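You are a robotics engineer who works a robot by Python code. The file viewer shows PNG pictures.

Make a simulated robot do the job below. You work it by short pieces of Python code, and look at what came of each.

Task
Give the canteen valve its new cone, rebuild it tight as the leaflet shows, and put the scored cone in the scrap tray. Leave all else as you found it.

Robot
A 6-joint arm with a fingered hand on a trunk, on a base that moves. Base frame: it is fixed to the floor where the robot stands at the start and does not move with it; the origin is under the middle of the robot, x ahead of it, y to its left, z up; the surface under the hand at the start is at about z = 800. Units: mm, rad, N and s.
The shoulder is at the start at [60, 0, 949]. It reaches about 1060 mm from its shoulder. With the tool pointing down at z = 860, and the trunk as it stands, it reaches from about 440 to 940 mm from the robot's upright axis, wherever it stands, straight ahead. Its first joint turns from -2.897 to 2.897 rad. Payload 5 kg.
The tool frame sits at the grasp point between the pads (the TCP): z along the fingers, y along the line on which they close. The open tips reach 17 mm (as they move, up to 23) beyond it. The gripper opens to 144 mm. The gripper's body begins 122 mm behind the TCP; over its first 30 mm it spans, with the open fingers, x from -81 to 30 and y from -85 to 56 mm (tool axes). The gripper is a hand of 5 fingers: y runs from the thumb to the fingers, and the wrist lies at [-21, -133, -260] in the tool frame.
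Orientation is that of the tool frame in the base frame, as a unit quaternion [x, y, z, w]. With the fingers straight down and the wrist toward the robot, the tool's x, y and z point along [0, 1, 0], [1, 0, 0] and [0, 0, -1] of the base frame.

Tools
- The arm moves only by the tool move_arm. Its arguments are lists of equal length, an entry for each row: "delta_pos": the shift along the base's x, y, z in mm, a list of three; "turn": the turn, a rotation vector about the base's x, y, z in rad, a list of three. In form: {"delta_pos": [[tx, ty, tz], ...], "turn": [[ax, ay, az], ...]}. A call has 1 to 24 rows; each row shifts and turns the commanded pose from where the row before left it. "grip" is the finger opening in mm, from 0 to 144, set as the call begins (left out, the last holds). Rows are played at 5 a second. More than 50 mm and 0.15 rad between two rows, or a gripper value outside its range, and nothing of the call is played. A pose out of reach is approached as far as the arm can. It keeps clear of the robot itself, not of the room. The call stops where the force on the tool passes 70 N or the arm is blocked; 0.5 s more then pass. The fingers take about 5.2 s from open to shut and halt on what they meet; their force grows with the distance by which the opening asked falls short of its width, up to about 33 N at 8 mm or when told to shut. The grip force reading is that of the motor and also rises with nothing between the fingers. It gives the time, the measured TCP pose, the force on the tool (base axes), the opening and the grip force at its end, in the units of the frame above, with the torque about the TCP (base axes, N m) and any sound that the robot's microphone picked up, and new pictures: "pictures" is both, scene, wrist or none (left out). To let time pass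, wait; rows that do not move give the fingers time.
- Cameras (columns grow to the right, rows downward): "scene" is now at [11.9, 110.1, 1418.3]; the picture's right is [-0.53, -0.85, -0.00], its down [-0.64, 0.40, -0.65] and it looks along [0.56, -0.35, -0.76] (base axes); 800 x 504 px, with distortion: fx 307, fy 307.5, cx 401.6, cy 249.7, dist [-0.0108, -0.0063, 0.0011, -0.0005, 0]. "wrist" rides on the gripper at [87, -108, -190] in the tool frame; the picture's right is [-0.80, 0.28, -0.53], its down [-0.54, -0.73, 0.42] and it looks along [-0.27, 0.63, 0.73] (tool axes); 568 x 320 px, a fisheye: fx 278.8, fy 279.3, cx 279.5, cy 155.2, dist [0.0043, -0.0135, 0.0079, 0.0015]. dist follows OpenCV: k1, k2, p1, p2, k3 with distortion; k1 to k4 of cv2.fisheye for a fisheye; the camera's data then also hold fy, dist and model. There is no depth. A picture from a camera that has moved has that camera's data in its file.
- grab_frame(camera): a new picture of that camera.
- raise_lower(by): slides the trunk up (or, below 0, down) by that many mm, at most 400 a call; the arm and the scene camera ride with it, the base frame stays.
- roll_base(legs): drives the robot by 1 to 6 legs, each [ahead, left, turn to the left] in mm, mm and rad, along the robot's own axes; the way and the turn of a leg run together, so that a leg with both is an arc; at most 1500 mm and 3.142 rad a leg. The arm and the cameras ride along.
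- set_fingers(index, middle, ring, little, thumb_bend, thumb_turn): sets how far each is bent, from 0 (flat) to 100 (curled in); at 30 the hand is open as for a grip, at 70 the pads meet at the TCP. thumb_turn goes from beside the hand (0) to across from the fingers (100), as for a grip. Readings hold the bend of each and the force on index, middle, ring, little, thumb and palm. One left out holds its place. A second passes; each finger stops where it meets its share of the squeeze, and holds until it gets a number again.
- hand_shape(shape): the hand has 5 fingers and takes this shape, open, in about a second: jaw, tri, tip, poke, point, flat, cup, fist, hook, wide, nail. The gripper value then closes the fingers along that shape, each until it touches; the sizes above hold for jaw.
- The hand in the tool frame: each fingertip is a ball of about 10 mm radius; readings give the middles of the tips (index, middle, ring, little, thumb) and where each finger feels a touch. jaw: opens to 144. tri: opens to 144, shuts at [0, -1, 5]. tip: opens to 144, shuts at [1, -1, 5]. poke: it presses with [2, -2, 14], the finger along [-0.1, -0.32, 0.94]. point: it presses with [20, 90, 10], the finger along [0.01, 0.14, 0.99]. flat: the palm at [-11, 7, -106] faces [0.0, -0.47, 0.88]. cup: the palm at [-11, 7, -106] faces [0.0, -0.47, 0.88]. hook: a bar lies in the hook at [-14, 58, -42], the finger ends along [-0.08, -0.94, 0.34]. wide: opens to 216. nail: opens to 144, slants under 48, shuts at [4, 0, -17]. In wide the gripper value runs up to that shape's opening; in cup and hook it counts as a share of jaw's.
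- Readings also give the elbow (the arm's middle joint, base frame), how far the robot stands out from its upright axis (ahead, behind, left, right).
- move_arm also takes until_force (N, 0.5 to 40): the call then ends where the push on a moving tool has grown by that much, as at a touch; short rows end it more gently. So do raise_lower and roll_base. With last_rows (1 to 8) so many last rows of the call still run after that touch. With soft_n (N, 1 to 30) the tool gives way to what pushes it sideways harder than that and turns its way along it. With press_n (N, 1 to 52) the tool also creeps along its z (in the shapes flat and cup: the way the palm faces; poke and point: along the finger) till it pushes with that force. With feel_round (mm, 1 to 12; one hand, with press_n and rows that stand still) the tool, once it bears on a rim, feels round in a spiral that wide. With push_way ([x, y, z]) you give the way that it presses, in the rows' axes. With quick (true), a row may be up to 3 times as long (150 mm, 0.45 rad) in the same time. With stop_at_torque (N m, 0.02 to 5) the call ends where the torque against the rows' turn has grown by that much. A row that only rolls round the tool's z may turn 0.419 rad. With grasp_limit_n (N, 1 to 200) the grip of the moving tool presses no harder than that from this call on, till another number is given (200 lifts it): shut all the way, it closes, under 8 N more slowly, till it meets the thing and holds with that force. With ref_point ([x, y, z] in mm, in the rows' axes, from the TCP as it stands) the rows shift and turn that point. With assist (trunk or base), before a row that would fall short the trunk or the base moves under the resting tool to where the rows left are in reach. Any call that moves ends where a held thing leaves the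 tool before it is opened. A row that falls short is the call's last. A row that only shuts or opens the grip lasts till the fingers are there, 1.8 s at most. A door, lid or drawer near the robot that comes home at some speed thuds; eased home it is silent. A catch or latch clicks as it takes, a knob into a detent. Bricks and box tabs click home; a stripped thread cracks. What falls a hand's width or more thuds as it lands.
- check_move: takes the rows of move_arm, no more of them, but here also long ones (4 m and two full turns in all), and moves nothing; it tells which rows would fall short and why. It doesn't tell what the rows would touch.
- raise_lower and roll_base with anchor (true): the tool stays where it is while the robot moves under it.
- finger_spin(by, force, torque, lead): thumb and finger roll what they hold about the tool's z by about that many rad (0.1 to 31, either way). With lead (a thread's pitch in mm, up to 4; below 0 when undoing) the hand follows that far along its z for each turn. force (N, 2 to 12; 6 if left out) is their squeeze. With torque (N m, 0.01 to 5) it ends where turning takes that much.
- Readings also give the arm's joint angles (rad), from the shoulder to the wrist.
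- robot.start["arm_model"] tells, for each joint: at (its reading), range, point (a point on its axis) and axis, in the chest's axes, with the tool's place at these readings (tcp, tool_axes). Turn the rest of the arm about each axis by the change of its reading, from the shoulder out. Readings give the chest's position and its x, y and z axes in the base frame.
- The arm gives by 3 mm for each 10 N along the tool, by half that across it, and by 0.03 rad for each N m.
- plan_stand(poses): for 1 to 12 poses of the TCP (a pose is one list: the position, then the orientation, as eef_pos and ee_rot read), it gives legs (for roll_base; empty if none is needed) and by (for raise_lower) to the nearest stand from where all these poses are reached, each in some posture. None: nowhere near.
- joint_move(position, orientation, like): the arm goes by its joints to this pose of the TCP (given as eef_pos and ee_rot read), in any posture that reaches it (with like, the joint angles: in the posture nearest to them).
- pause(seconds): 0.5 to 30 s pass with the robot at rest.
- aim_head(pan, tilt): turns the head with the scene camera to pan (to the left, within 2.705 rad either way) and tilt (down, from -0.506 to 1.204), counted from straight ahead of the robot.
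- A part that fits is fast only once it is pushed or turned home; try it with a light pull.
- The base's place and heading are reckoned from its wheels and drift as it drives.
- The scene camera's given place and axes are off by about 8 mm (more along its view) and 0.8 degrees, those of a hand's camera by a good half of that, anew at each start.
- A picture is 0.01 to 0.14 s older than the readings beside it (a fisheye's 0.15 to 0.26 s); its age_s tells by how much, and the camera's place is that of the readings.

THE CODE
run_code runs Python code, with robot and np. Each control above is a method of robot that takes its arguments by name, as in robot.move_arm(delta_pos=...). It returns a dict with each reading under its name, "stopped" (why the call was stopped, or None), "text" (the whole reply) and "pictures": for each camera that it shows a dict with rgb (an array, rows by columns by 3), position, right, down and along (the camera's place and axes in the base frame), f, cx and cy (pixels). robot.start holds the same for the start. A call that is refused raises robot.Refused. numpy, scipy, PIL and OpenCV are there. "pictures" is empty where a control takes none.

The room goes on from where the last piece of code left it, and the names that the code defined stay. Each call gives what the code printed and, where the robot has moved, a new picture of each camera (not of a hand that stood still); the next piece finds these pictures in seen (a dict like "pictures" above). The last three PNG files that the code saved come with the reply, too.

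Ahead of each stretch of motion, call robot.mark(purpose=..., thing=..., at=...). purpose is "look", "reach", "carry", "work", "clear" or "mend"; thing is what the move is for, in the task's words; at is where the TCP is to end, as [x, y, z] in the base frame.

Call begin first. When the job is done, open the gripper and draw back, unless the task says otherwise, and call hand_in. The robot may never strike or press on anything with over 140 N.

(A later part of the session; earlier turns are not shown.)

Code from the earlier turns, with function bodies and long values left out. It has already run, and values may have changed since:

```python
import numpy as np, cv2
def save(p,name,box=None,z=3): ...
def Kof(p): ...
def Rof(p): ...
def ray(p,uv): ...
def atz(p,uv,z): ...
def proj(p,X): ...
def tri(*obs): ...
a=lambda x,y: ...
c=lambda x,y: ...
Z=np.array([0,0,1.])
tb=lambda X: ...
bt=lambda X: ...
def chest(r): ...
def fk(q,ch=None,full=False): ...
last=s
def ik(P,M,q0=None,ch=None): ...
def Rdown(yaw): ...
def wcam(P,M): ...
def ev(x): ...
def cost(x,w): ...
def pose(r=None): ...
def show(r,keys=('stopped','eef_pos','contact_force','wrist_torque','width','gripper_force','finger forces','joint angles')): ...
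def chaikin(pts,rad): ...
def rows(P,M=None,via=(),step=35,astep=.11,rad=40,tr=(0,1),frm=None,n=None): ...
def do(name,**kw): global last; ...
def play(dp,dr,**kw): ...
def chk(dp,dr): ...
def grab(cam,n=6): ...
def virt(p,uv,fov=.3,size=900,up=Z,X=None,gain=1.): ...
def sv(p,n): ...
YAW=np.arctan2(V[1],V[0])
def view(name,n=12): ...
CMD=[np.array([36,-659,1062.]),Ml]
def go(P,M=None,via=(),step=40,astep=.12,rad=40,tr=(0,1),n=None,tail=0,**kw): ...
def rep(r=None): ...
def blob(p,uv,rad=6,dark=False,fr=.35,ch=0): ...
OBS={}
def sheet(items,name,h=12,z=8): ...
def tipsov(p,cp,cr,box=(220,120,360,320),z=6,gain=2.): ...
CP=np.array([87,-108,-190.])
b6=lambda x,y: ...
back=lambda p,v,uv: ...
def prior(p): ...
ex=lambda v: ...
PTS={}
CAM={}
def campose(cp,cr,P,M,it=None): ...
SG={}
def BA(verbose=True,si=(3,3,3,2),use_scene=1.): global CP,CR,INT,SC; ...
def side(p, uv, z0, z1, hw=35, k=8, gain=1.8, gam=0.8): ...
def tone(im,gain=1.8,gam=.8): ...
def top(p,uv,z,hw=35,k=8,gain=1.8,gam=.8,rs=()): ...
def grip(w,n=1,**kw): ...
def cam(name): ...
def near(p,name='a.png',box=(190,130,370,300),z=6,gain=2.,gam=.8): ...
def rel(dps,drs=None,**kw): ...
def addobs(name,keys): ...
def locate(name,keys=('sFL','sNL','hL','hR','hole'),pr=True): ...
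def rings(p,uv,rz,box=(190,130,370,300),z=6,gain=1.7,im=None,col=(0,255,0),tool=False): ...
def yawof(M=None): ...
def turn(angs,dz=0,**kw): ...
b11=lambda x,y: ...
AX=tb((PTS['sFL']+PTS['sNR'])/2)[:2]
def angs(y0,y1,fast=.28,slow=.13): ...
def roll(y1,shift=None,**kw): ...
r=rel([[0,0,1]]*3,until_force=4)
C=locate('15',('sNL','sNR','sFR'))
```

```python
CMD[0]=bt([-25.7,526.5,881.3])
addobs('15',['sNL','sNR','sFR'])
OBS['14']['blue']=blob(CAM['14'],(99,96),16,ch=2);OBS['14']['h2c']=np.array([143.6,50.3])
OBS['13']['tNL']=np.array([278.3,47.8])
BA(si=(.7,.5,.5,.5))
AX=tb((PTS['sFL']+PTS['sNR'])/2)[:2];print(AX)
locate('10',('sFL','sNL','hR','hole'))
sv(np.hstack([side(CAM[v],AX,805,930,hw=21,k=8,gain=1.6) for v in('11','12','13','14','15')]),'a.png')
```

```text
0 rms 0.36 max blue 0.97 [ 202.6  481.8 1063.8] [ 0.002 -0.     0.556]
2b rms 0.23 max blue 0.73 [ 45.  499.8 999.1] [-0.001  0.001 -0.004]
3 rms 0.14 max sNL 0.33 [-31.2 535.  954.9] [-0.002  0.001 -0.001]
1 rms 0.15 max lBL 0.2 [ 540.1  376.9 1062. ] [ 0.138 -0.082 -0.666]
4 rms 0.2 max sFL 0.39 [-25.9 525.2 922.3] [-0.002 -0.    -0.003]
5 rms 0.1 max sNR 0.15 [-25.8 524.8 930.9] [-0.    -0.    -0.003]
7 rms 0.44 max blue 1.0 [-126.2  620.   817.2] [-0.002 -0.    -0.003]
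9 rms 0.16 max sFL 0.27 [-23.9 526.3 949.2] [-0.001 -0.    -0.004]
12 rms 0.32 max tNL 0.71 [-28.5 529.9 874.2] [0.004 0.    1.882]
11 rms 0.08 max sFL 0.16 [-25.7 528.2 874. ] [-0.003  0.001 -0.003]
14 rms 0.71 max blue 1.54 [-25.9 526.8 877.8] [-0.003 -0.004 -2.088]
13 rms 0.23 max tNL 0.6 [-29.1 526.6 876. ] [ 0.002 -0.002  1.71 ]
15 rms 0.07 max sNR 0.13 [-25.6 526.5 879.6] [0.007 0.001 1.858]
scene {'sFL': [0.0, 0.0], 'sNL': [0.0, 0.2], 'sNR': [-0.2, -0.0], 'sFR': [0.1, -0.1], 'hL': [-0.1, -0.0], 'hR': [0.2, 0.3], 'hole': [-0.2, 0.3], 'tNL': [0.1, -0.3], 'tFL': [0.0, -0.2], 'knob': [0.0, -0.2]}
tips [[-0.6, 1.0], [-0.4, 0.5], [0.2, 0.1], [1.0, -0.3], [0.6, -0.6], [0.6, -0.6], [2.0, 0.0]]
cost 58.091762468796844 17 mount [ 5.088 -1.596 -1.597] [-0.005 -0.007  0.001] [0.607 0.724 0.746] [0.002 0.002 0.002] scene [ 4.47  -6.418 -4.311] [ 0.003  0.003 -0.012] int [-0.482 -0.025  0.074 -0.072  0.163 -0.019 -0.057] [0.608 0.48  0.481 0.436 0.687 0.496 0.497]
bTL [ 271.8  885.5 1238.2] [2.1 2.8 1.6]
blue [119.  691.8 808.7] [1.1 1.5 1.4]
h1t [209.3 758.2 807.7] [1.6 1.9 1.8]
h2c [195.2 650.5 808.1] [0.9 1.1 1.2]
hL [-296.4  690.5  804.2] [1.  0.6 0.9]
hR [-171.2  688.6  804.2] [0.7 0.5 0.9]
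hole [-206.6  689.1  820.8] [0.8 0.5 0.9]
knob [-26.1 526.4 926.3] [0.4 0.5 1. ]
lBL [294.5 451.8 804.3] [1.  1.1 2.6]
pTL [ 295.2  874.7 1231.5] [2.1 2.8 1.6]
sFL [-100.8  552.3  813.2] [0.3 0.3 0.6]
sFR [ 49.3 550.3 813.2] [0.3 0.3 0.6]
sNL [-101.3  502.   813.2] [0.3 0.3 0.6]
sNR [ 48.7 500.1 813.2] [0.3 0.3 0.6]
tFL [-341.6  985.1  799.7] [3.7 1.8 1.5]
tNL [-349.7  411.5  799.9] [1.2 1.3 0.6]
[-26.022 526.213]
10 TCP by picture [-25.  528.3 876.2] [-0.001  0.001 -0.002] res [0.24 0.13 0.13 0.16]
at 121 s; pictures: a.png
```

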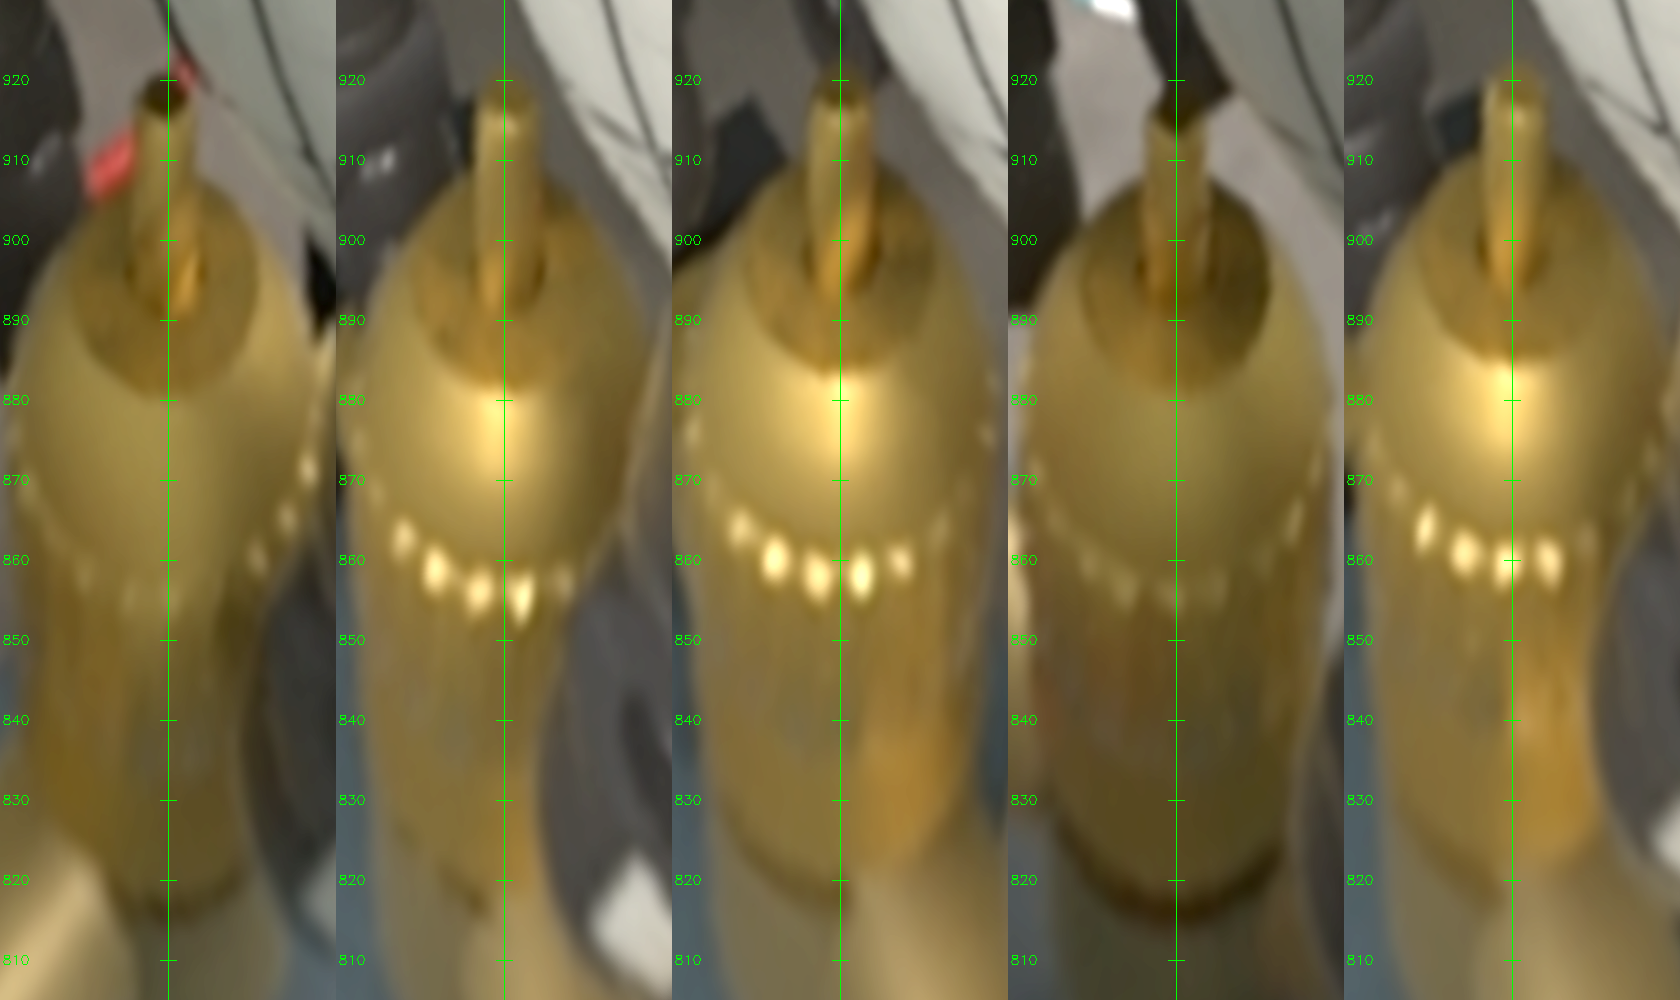

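```python
def sidept(C,uv,dx,z):
    o=bt([uv[0],uv[1],0]);d=o-C['position'];d[2]=0;d/=np.linalg.norm(d);return proj(C,o+dx*np.cross(d,Z)+z*Z)
for i,(v,x,y) in enumerate([('11',165,96),('12',506,96),('13',840,90),('14',1178,112),('15',1513,85)]):
    OBS[v]['spin']=sidept(CAM[v],AX,(x-336*i-168)/8,930-y/8)
SG['spin']=.4;SG['blue']=2;del OBS['7']['blue']
PTS['spin']=bt([*AX,918]);BA(False,si=(.7,.5,.5,.5));print(tb(PTS['spin']),tb(PTS['knob']),tb((PTS['sFL']+PTS['sNR'])/2),CP)
AX=tb(PTS['spin'])[:2]
TURNED=1.88+6.11+3.95
def stroke_off():
    global TURNED
    grip(48);roll(-2.1,(np.array([*(AX-tb(CMD[0])[:2]),-1.5]),'first'))
    grip(28,grasp_limit_n=10)
    roll(1.85,([0,0,.9],'all'),stop_at_torque=.6);TURNED+=3.95
    c0=CMD[0].copy();r=rel([[0,0,1.2]]*3,until_force=4)
    if r['stopped']: CMD[0]=np.r_[c0[:2],pose()[0][2]+1.3]
    return r
robot.mark(purpose='work',thing='valve cap',at=bt([*AX,881]).tolist())
r=stroke_off()
view('16');C=locate('16',('sNL','sNR','sFR'))
sv(np.hstack([side(CAM[v],AX,805,930,hw=21,k=8,gain=1.6) for v in('11','13','15','16')]),'a.png')
```

```text
[-26.601 526.777 917.784] [-26.097 526.38  926.38 ] [-26.019 526.196 813.295] [  91.712 -109.581 -191.41 ]
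stop: None | t 122.2 cmd [-25.7 526.5 881.3] meas [-26.2 526.3 880.4] fk [-27.2 526.  881.3] rot [ 0.005 -0.     1.858] 
   F [-0.1 -1.  -0.2] T [-0.01 -0.01 -0.01] w 47.4 gf 0.0 [0.0, 0.0, 0.1, 0.0, 0.0, 0.0] chest [1.3, 0.2, 948.8]
    mean force [-0.4, 0.58, -0.57]
   tips [[-0.4, 34.0, 6.6], [-11.8, -6.1, -69.2], [-0.1, -34.6, 4.2]]
stop: None | t 126.8 cmd [-26.6 526.8 879.8] meas [-28.7 526.3 878.8] fk [-27.9 526.1 879.6] rot [-0.004 -0.003 -2.101] 
   F [-0.4  0.   0.7] T [-0.    0.04 -0.01] w 47.6 gf 0.1 [0.0, 0.1, 0.0, 0.0, 0.0, 0.1] chest [1.5, 0.5, 948.8]
   rows 21 yaw -2.101 tips [[-0.4, 34.0, 6.6], [-12.7, -4.8, -67.4], [-0.1, -34.6, 4.2]]
stop: None | t 128.8 cmd [-26.6 526.8 879.8] meas [-28.2 526.4 878.3] fk [-27.1 525.9 878.4] rot [-0.009 -0.001 -2.097] 
   F [ 0.2 -0.7 -0.5] T [ 0.05  0.04 -0.01] w 35.4 gf 9.6 [8.2, 0.1, 0.0, 0.0, 7.6, 0.0] chest [1.5, 0.6, 948.7]
    mean force [-0.28, -0.01, 0.01]
    touch [[0.0, 20.1, 4.3], None, None, None, [-0.3, -18.1, 4.0]]
   tips [[-0.7, 27.1, 5.4], [-11.1, -3.8, -83.4], [0.3, -29.1, 4.2]]
stop: None | t 133.3 cmd [-26.6 526.8 880.7] meas [-25.5 528.6 877.7] fk [-26.3 526.5 880. ] rot [ 0.011 -0.009  1.86 ] 
   F [-1.7 -4.4  0. ] T [-0.03  0.06 -0.04] w 34.4 gf 10.1 [9.4, 0.0, 0.0, 0.0, 6.8, 0.1] chest [1.2, 0.3, 948.8]
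    touch [[1.1, 20.0, 5.9], None, None, None, [-0.5, -17.6, 3.6]]
   rows 21 yaw 1.86 tips [[-0.1, 27.5, 6.1], [-11.6, -3.3, -84.2], [0.7, -27.0, 4.7]]
stop: None | t 134.1 cmd [-26.6 526.8 884.3] meas [-26.1 527.6 881.8] fk [-27.  525.9 880.9] rot [ 0.007 -0.007  1.86 ] 
   F [-2.4 -2.4 -4.1] T [ 0.02  0.   -0.01] w 34.6 gf 9.5 [8.8, 0.1, 0.0, 0.1, 6.3, 0.0] chest [1.5, 0.2, 948.7]
    touch [[1.5, 20.1, 6.6], None, None, None, [-1.1, -18.6, 4.8]]
   tips [[-0.2, 28.0, 6.5], [-11.6, -3.3, -84.2], [0.7, -27.0, 4.7]]
16 TCP by picture [-25.4 527.6 879.7] [ 0.007 -0.008  1.86 ] res [0.11 0.02 0.06]
at 134 s; pictures: scene, wrist, a.png
```

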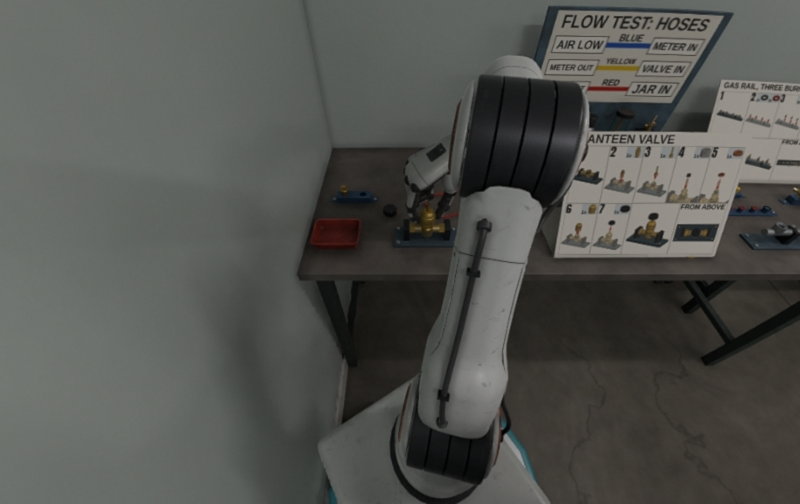

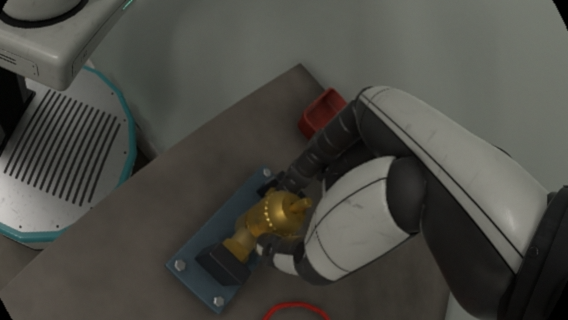

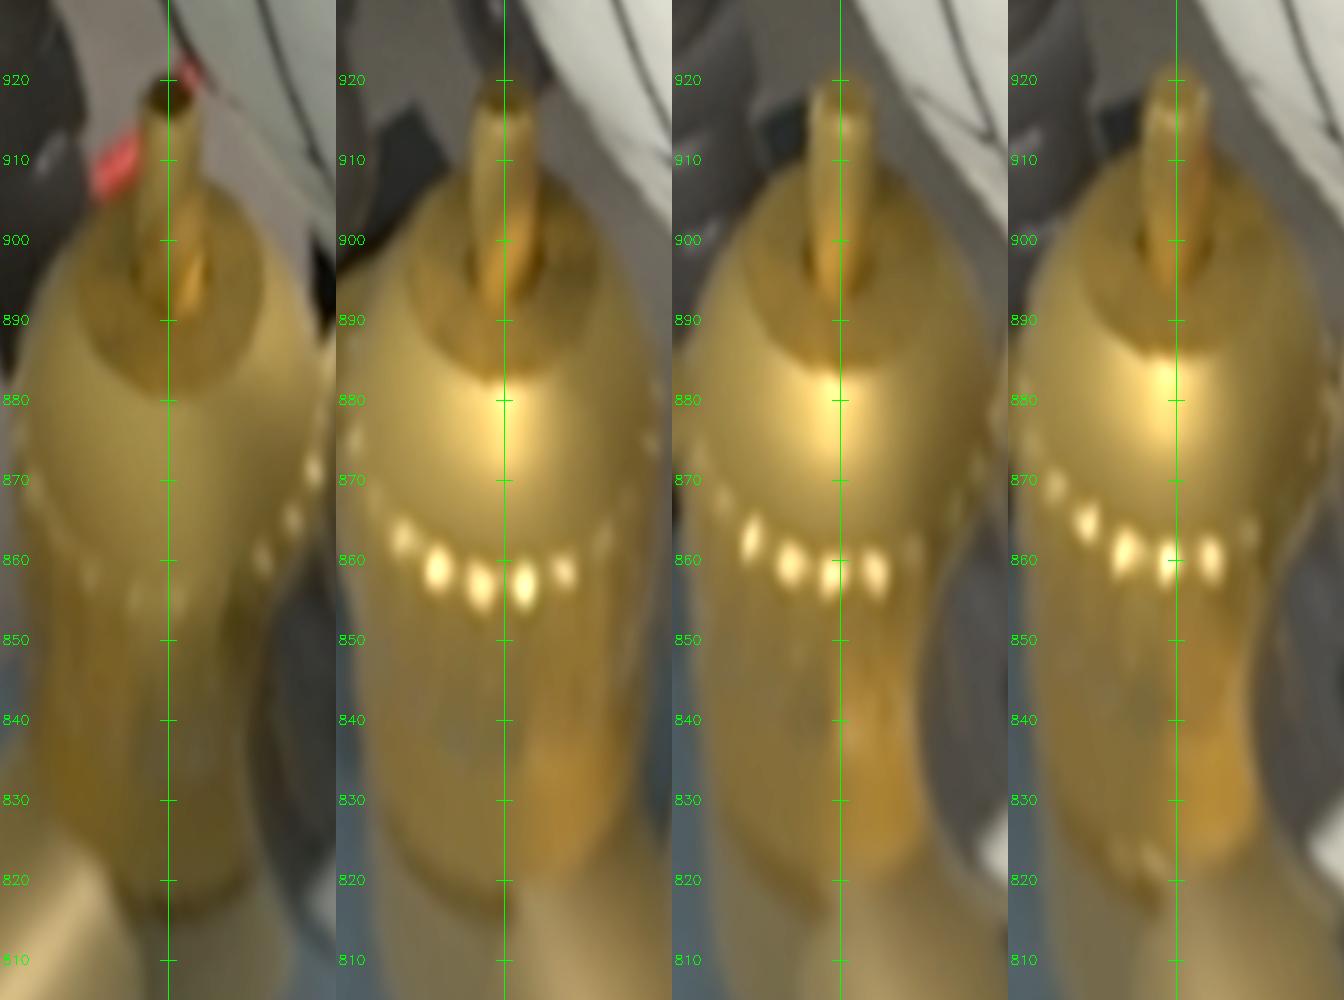

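```python
robot.mark(purpose='work',thing='valve cap',at=bt([*AX,883]).tolist())
def stroke_off(z0):
    global TURNED
    grip(48);roll(-2.1,(np.array([-25.9,526.5,z0])-tb(CMD[0]),'first'))
    grip(28,grasp_limit_n=10)
    roll(1.85,([0,0,.9],'all'),stop_at_torque=.6);TURNED+=3.95
    c0=CMD[0].copy();r=rel([[0,0,1.3]]*3,until_force=4)
    if r['stopped']: CMD[0]=np.r_[c0[:2],pose()[0][2]+1.3]
    return r
r=stroke_off(880.5)
view('17');C=locate('17',('sNL','sNR','sFR'))
sv(np.hstack([side(CAM[v],AX,805,930,hw=21,k=8,gain=1.6) for v in('11','15','16','17')]),'a.png')
```

```text
stop: None | t 136.4 cmd [-26.6 526.8 884.3] meas [-25.9 527.5 881.4] fk [-26.6 526.5 880.7] rot [ 0.012 -0.012  1.862] 
   F [-0.2  0.7 -0.3] T [-0.01 -0.01 -0.01] w 49.8 gf 0.1 [0.1, 0.0, 0.1, 0.1, 0.0, 0.0] chest [1.3, 0.2, 948.8]
    mean force [-0.63, 0.79, -0.42]
   tips [[-0.1, 33.5, 4.8], [-12.8, -5.7, -68.5], [-0.2, -35.2, 3.4]]
stop: None | t 141.0 cmd [-25.9 526.5 880.5] meas [-26.2 526.9 881.5] fk [-25.8 526.  880.8] rot [ 0.004 -0.002 -2.097] 
   F [ 0.1  0.4 -0.3] T [-0.01 -0.03  0.01] w 49.8 gf 0.0 [0.0, 0.0, 0.0, 0.0, 0.1, 0.1] chest [1.6, 0.5, 948.7]
   rows 21 yaw -2.097 tips [[-0.1, 33.5, 4.8], [-12.4, -4.4, -66.7], [-0.2, -35.2, 3.4]]
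stop: None | t 142.1 cmd [-25.9 526.5 880.5] meas [-26.4 527.  879.4] fk [-26.6 525.5 880.5] rot [-0.    -0.005 -2.094] 
   F [-3.   1.3 -0.4] T [-0.04 -0.01  0.01] w 37.4 gf 10.0 [7.0, 0.0, 0.0, 0.1, 8.8, 0.0] chest [1.6, 0.6, 948.8]
    mean force [0.66, 0.46, 0.17]
    touch [[-1.1, 20.7, 5.5], None, None, None, [0.7, -20.4, 4.3]]
   tips [[0.6, 26.4, 5.5], [-12.3, -5.8, -76.5], [0.4, -29.0, 2.9]]
stop: None | t 146.8 cmd [-25.9 526.5 881.4] meas [-26.1 525.7 879.7] fk [-26.3 525.8 881.1] rot [ 0.004 -0.007  1.856] 
   F [-2.8 -2.  -0.6] T [-0.    0.02 -0.05] w 38.2 gf 10.2 [8.8, 0.0, 0.1, 0.1, 6.8, 0.0] chest [1.2, 0.3, 948.8]
    touch [[-0.4, 20.0, 5.3], None, None, None, [0.6, -17.9, 4.0]]
   rows 21 yaw 1.856 tips [[1.0, 28.0, 4.8], [-12.3, -3.2, -84.6], [-0.1, -27.1, 3.7]]
stop: stopped in row 3: the force on the tool changed by as much as was asked; the commanded pose now lies on the row's line, as far along as the tool got | t 148.0 cmd [-26.1 525.6 880.1] meas [-26.1 525.6 880.1] fk [-26.5 525.1 881.3] rot [ 0.002 -0.001  1.854] 
   F [-1.3 -0.8 -1. ] T [ 0.    0.01 -0.02] w 38.2 gf 9.5 [8.0, 0.0, 0.0, 0.0, 7.1, 0.0] chest [1.4, 0.2, 948.8]
    touch [[-0.9, 19.8, 5.0], None, None, None, [-1.0, -18.3, 3.9]]
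    stopped in row 3 the force on the tool changed by as much as was asked; the commanded pose now lies on the row's line, as far along as the tool got
   tips [[1.0, 28.0, 4.8], [-12.3, -3.2, -84.6], [-1.2, -26.9, 5.0]]
17 TCP by picture [-25.1 526.8 880.2] [ 0.002 -0.004  1.854] res [0.06 0.06 0.06]
at 148 s; pictures: scene, wrist, a.png
```

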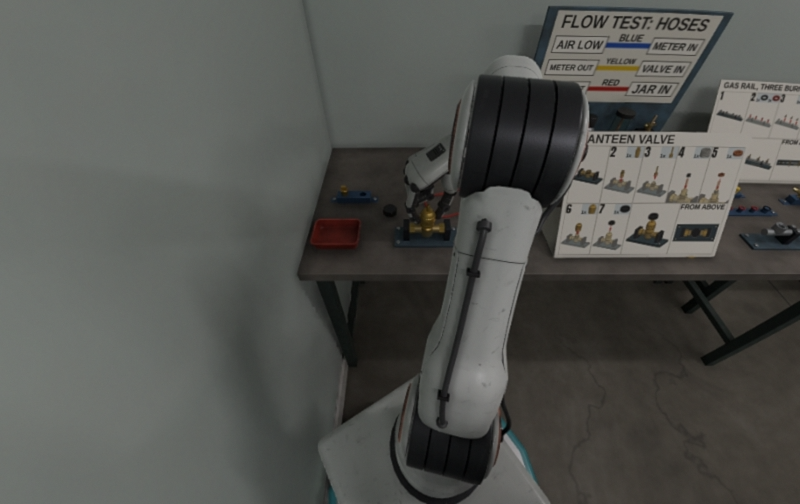

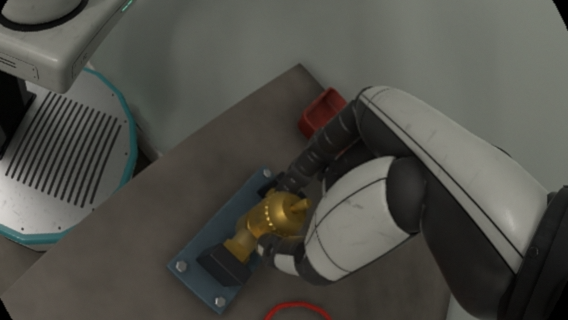

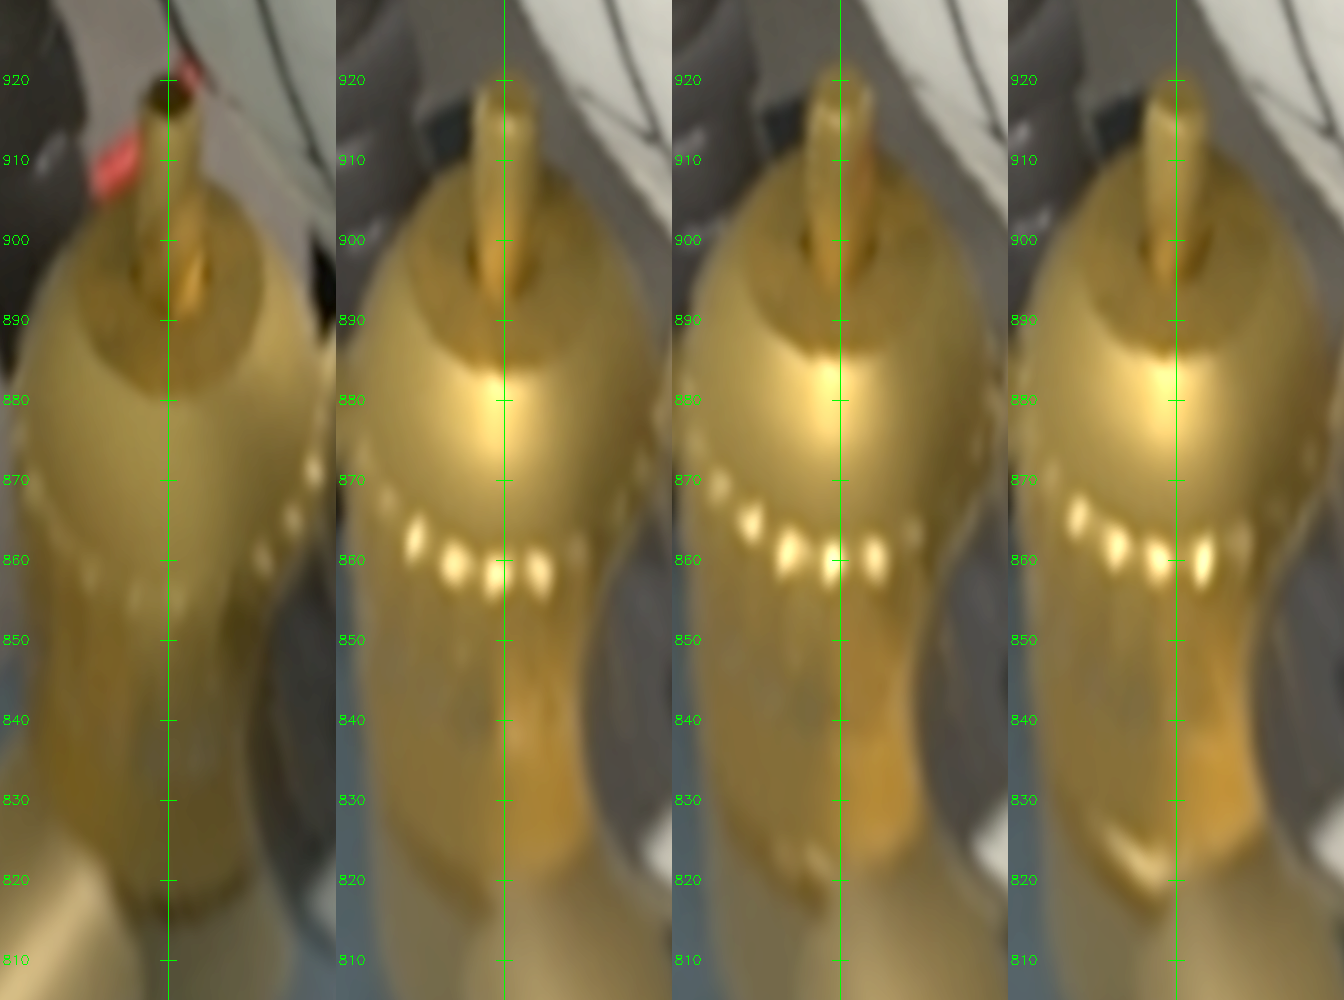

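```python
robot.mark(purpose='work',thing='valve cap',at=bt([*AX,884]).tolist())
r=stroke_off(881.2)
view('18');C=locate('18',('sNL','sNR','sFR'))
sv(np.hstack([side(CAM[v],AX,805,930,hw=21,k=8,gain=1.6) for v in('11','16','17','18')]),'a.png')
```

```text
stop: None | t 149.5 cmd [-25.9 526.5 881.4] meas [-25.7 528.4 879.8] fk [-26.5 526.  881.6] rot [ 0.001 -0.003  1.854] 
   F [-0.8 -0.4 -0.4] T [0.02 0.   0.03] w 50.1 gf 0.1 [0.0, 0.0, 0.1, 0.1, 0.1, 0.0] chest [1.3, 0.2, 948.8]
    mean force [-0.22, 0.43, -0.59]
   tips [[1.2, 34.3, 4.4], [-12.0, -6.4, -70.5], [-0.9, -34.5, 3.5]]
stop: None | t 154.4 cmd [-25.9 526.5 881.2] meas [-26.8 527.9 881.7] fk [-25.6 525.9 882.1] rot [-0.009 -0.001 -2.091] 
   F [0.4 0.  0. ] T [0.02 0.02 0.  ] w 50.1 gf 0.1 [0.0, 0.0, 0.1, 0.0, 0.0, 0.0] chest [1.5, 0.6, 948.8]
   rows 21 yaw -2.091 tips [[0.1, 33.8, 5.0], [-11.7, -5.2, -66.9], [-0.9, -34.5, 3.5]]
stop: None | t 156.2 cmd [-25.9 526.5 881.2] meas [-26.7 527.7 881.6] fk [-25.8 525.4 882.1] rot [-0.008 -0.004 -2.091] 
   F [ 0.   0.4 -0.2] T [-0.01 -0.03 -0.01] w 36.3 gf 10.0 [8.1, 0.0, 0.0, 0.1, 8.0, 0.0] chest [1.5, 0.5, 948.8]
    mean force [-0.07, 0.1, 0.0]
    touch [[0.3, 18.1, 5.6], None, None, None, [-0.2, -19.9, 4.5]]
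   tips [[0.0, 26.2, 4.5], [-12.2, -5.2, -77.2], [-0.4, -29.3, 3.5]]
stop: None | t 160.7 cmd [-25.9 526.5 882.1] meas [-25.8 526.2 881.3] fk [-27.1 525.9 883. ] rot [ 0.01  -0.006  1.856] 
   F [-3.5 -4.6 -0.4] T [-0.04  0.06 -0.02] w 37.1 gf 10.0 [9.9, 0.0, 0.1, 0.0, 5.8, 0.0] chest [1.2, 0.4, 948.8]
    touch [[1.0, 20.1, 5.2], None, None, None, [-1.0, -19.0, 3.9]]
   rows 21 yaw 1.856 tips [[0.2, 27.1, 5.0], [-12.4, -2.4, -82.9], [0.0, -27.5, 2.9]]
stop: stopped in row 3: the force on the tool changed by as much as was asked; the commanded pose now lies on the row's line, as far along as the tool got | t 162.0 cmd [-26.  525.9 881.6] meas [-26.  525.9 881.6] fk [-27.3 525.4 882.6] rot [ 0.008 -0.005  1.852] 
   F [-3.  -2.8  0. ] T [-0.02  0.01 -0.05] w 36.5 gf 10.1 [9.3, 0.0, 0.0, 0.0, 6.6, 0.1] chest [1.2, 0.4, 948.8]
    touch [[2.0, 18.7, 4.8], None, None, None, [-1.1, -19.0, 3.6]]
    stopped in row 3 the force on the tool changed by as much as was asked; the commanded pose now lies on the row's line, as far along as the tool got
   tips [[0.7, 28.0, 6.5], [-12.4, -2.4, -82.9], [0.0, -27.5, 2.9]]
18 TCP by picture [-26.  526.5 881.8] [ 0.009 -0.005  1.853] res [0.02 0.07 0.13]
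at 162 s; pictures: scene, wrist, a.png
```

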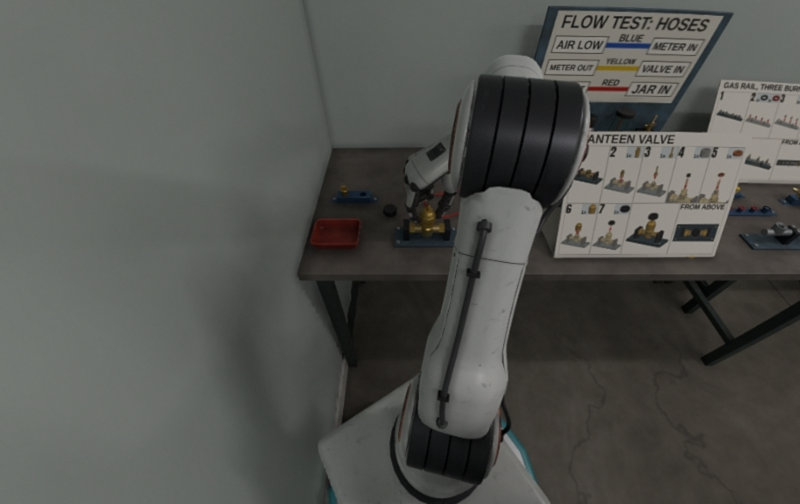

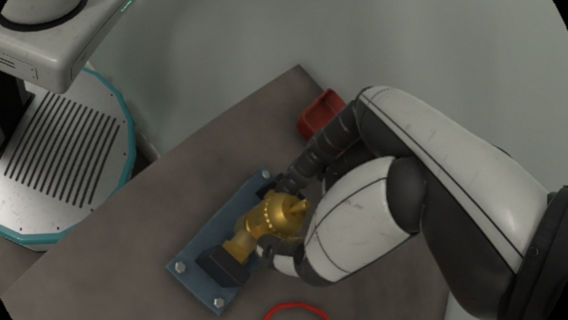

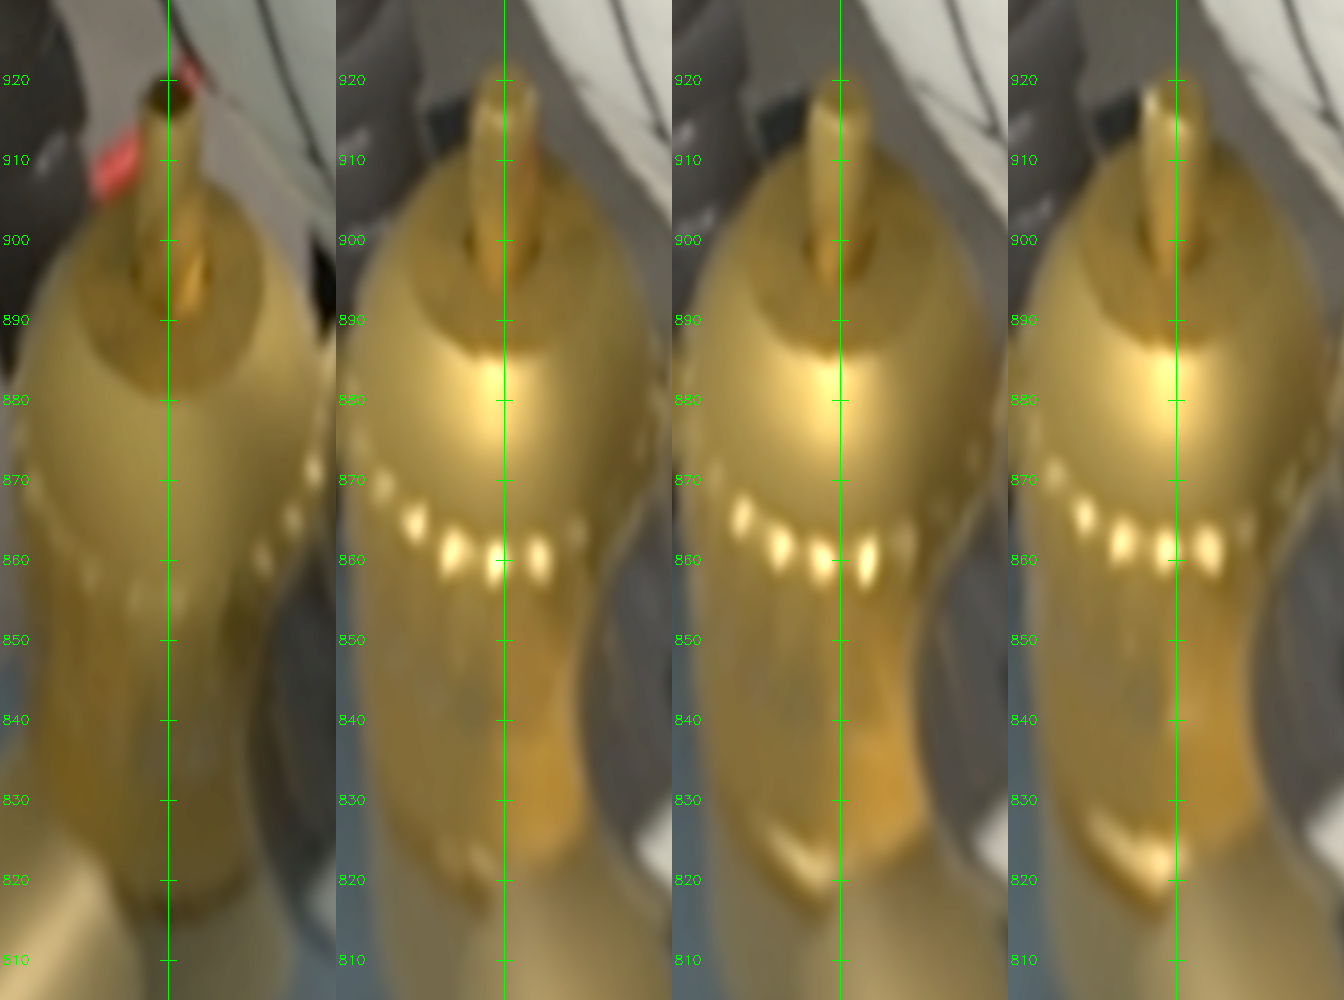

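```python
robot.mark(purpose='work',thing='valve cap',at=bt([*AX,885]).tolist())
r=stroke_off(882.2)
view('19');C=locate('19',('sNL','sNR','sFR'))
sv(np.hstack([side(CAM[v],AX,805,930,hw=21,k=8,gain=1.6) for v in('11','17','18','19')]),'a.png')
```

```text
stop: None | t 163.5 cmd [-25.9 526.5 882.9] meas [-26.7 527.2 881.8] fk [-26.2 526.5 883. ] rot [ 0.007 -0.001  1.854] 
   F [-0.  -0.4  0.2] T [-0.01 -0.01  0.02] w 47.2 gf 0.1 [0.0, 0.1, 0.0, 0.0, 0.0, 0.1] chest [1.3, 0.1, 948.8]
    mean force [-0.21, 0.93, -0.1]
   tips [[1.1, 34.1, 6.2], [-12.5, -6.3, -68.8], [-1.5, -34.9, 3.5]]
stop: None | t 168.1 cmd [-25.9 526.5 882.2] meas [-26.3 527.7 880.1] fk [-25.5 525.4 881.9] rot [-0.    -0.005 -2.097] 
   F [-0.2  0.5 -0.3] T [-0.03 -0.01  0.01] w 47.4 gf 0.0 [0.1, 0.1, 0.0, 0.0, 0.1, 0.0] chest [1.5, 0.5, 948.7]
   rows 21 yaw -2.097 tips [[1.1, 34.1, 6.2], [-12.0, -4.8, -66.7], [0.0, -34.6, 4.9]]
stop: None | t 169.4 cmd [-25.9 526.5 882.2] meas [-26.3 527.7 879.8] fk [-25.5 525.6 881.8] rot [-0.004 -0.006 -2.094] 
   F [-0.1  0.1  1. ] T [ 0.02  0.01 -0.01] w 35.2 gf 9.4 [8.4, 0.0, 0.0, 0.0, 8.8, 0.1] chest [1.5, 0.6, 948.8]
    mean force [0.43, 0.18, -0.02]
    touch [[-1.0, 18.7, 4.6], None, None, None, [1.3, -20.2, 4.9]]
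   tips [[0.0, 26.5, 5.3], [-12.0, -5.6, -76.6], [-0.1, -28.8, 3.3]]
stop: None | t 173.9 cmd [-25.9 526.5 883.1] meas [-26.1 528.  880.6] fk [-26.7 525.6 882.3] rot [ 0.007 -0.007  1.854] 
   F [-2.3 -0.5 -0.3] T [-0.02  0.06 -0.01] w 34.2 gf 10.0 [10.0, 0.1, 0.0, 0.0, 7.9, 0.0] chest [1.4, 0.2, 948.8]
    touch [[0.0, 20.5, 6.0], None, None, None, [0.9, -20.0, 3.3]]
   rows 21 yaw 1.854 tips [[1.3, 27.2, 5.8], [-12.2, -3.0, -83.0], [-0.4, -28.1, 4.5]]
stop: None | t 174.8 cmd [-25.9 526.5 887. ] meas [-25.4 525.9 885. ] fk [-26.6 525.7 886.2] rot [ 0.003 -0.004  1.852] 
   F [ 0.9  0.3 -1.2] T [-0.03 -0.02  0.  ] w 34.3 gf 10.3 [8.6, 0.0, 0.0, 0.1, 8.5, 0.0] chest [1.3, 0.1, 948.8]
    touch [[0.5, 20.0, 6.1], None, None, None, [1.1, -18.8, 4.0]]
   tips [[1.3, 27.2, 5.8], [-12.2, -3.0, -83.0], [-0.4, -28.1, 4.5]]
19 TCP by picture [-25.  526.8 884.3] [ 0.003 -0.006  1.854] res [0.19 0.09 0.13]
at 175 s; pictures: scene, wrist, a.png
```

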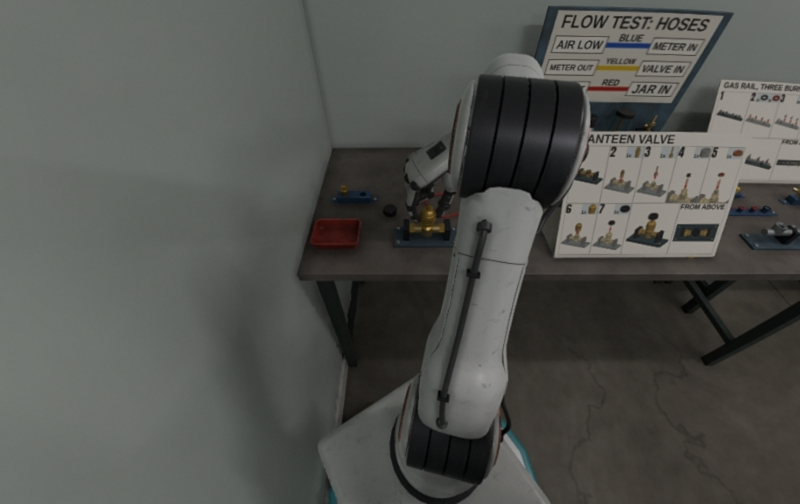

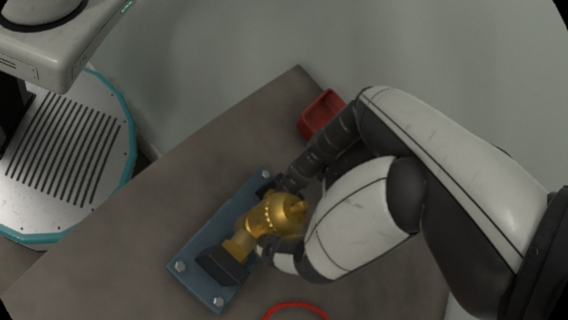

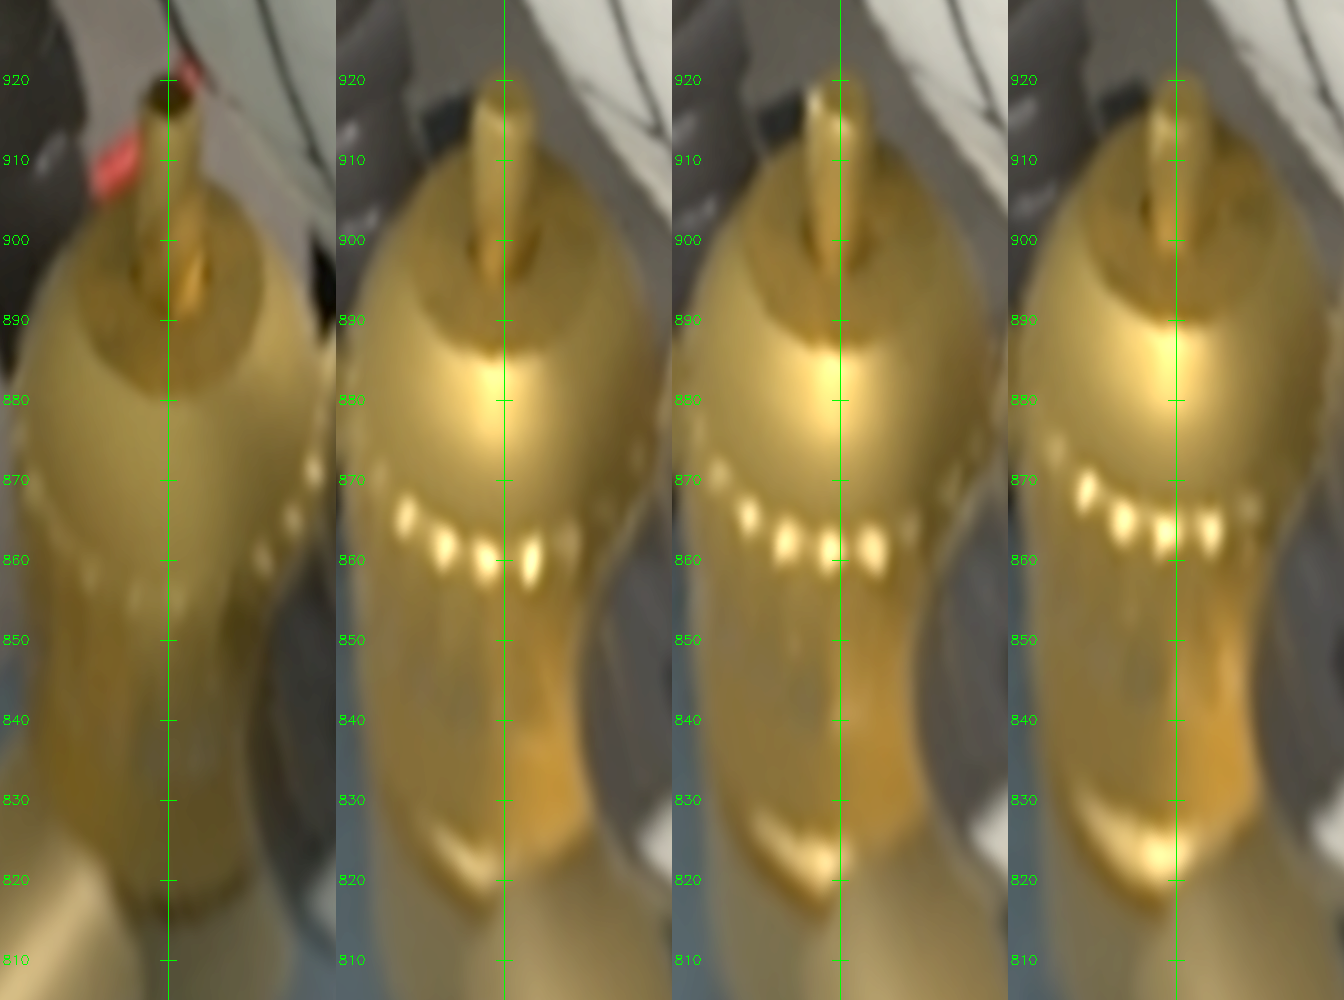

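```python
CAPXY=np.array([125.,520.])
robot.mark(purpose='carry',thing='valve cap',at=bt([*CAPXY,824]).tolist())
r=rel([[-.3,0,1.5],[-.3,0,2.5],[-.3,0,3.5]]+[[0,0,4.8]]*13,until_force=4)
view('20');C=locate('20',('sNL','sNR','sFR'));near(C,'b.png',box=(180,150,360,320))
sv(side(C,AX,805,990,hw=25,k=6,gain=1.6),'a.png')
S2=grab('scene');sv(virt(S2,(427,205),.25,900,gain=1.8),'c.png')
```

```text
stop: None | t 179.0 cmd [-26.8 526.5 956.9] meas [-27.7 526.7 956.1] fk [-28.3 525.4 957.3] rot [ 0.001 -0.003  1.852] 
   F [-0.   0.2 -2.6] T [-0.04  0.   -0.02] w 33.8 gf 9.9 [8.6, 0.0, 0.1, 0.1, 8.6, 0.1] chest [1.3, 0.2, 948.8]
    touch [[0.8, 20.0, 6.4], None, None, None, [1.2, -19.0, 4.0]]
   tips [[1.6, 27.1, 4.5], [-12.2, -3.0, -83.0], [-0.4, -28.1, 4.5]]
20 TCP by picture [-26.6 527.3 956.2] [ 0.002 -0.004  1.854] res [0.2  0.26 0.06]
at 179 s; pictures: scene, wrist, b.png, a.png, c.png
```

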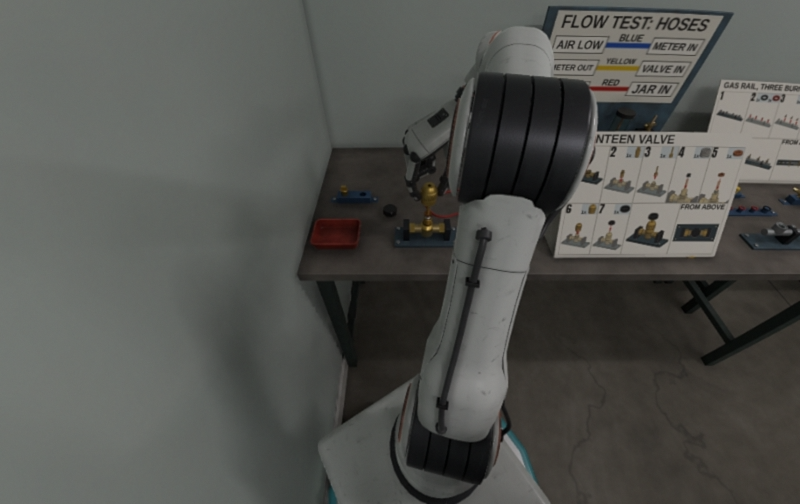

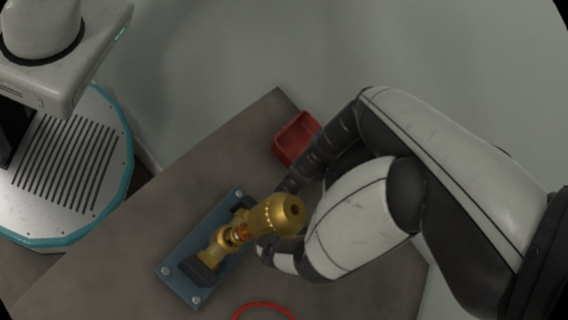

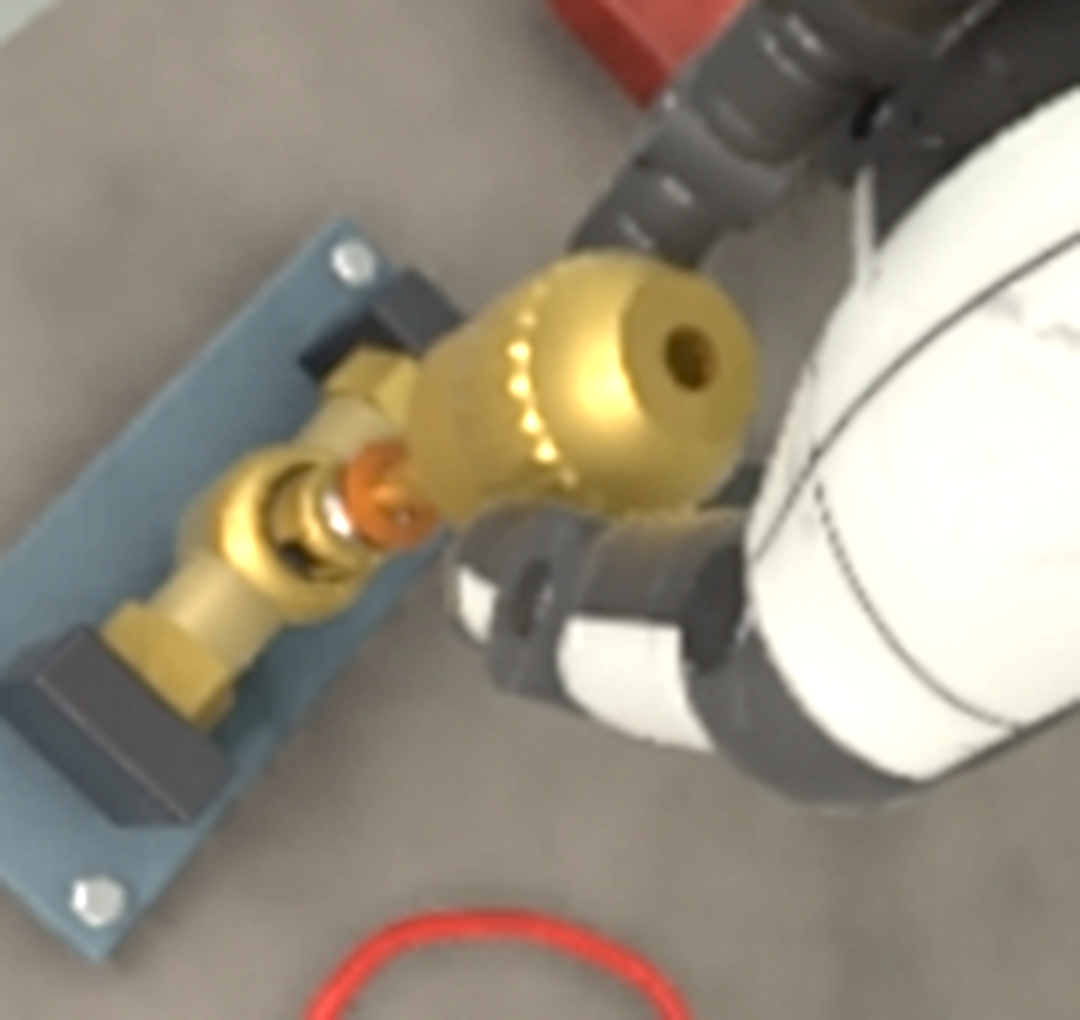

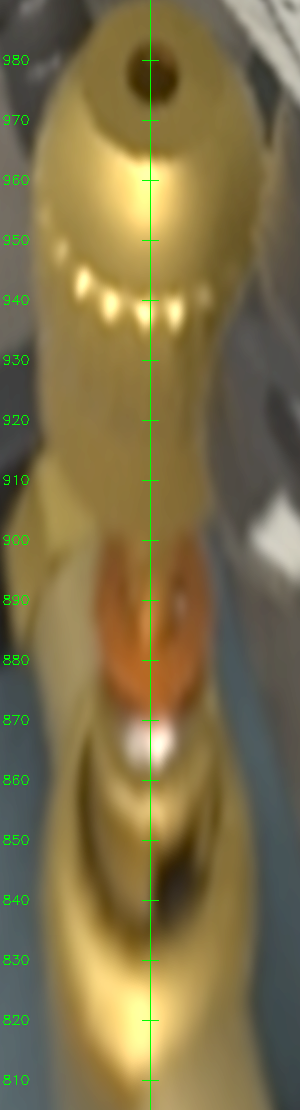

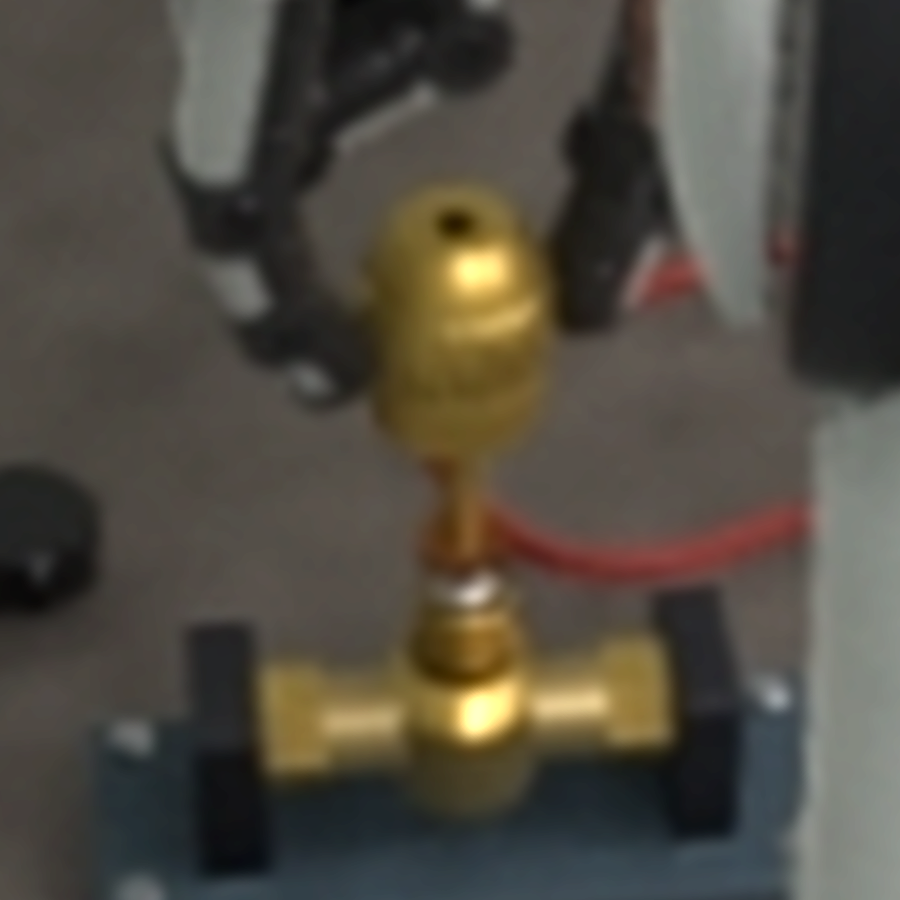

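```python
CAPXY=np.array([120.,515.])
robot.mark(purpose='carry',thing='valve cap',at=bt([*CAPXY,824]).tolist())
r=go(bt([*CAPXY,836]),Rdown(YAW+.5),via=[bt([50,520,965]),bt([*CAPXY,915])],step=28,astep=.13,rad=45,tr=(0,.85))
r=rel([[0,0,-2.5]]*8,until_force=2.5)
view('21');C=cam('21');save(C,'b.png',z=3)
```

```text
stop: None | t 183.0 cmd [120. 515. 836.] meas [120.7 515.8 833.1] fk [120.3 515.  835.8] rot [-0.001 -0.002  0.508] 
   F [ 0.1  0.2 -2.2] T [ 0.02 -0.03  0.03] w 33.5 gf 9.6 [8.8, 0.0, 0.0, 0.1, 8.9, 0.0] chest [-0.2, -1.1, 948.1]
    touch [[-1.9, 19.8, 6.1], None, None, None, [1.2, -19.2, 4.9]]
stop: stopped in row 6: the force on the tool changed by as much as was asked; the commanded pose now lies on the row's line, as far along as the tool got | t 184.6 cmd [120.1 516.  825.4] meas [120.1 516.  825.4] fk [119.2 515.  826.5] rot [-0.001 -0.002  0.508] 
   F [ 0.4 -0.3 -1.1] T [ 0.02  0.02 -0.02] w 33.7 gf 9.5 [9.0, 0.0, 0.0, 0.1, 9.2, 0.0] chest [-0.2, -1.1, 948.0]
    touch [[-1.1, 19.2, 6.2], None, None, None, [0.8, -20.6, 5.3]]
    stopped in row 6 the force on the tool changed by as much as was asked; the commanded pose now lies on the row's line, as far along as the tool got
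   tips [[-0.3, 26.9, 5.0], [-12.2, -3.0, -83.0], [-0.6, -27.5, 4.0]]
at 185 s; pictures: scene, wrist, b.png
```

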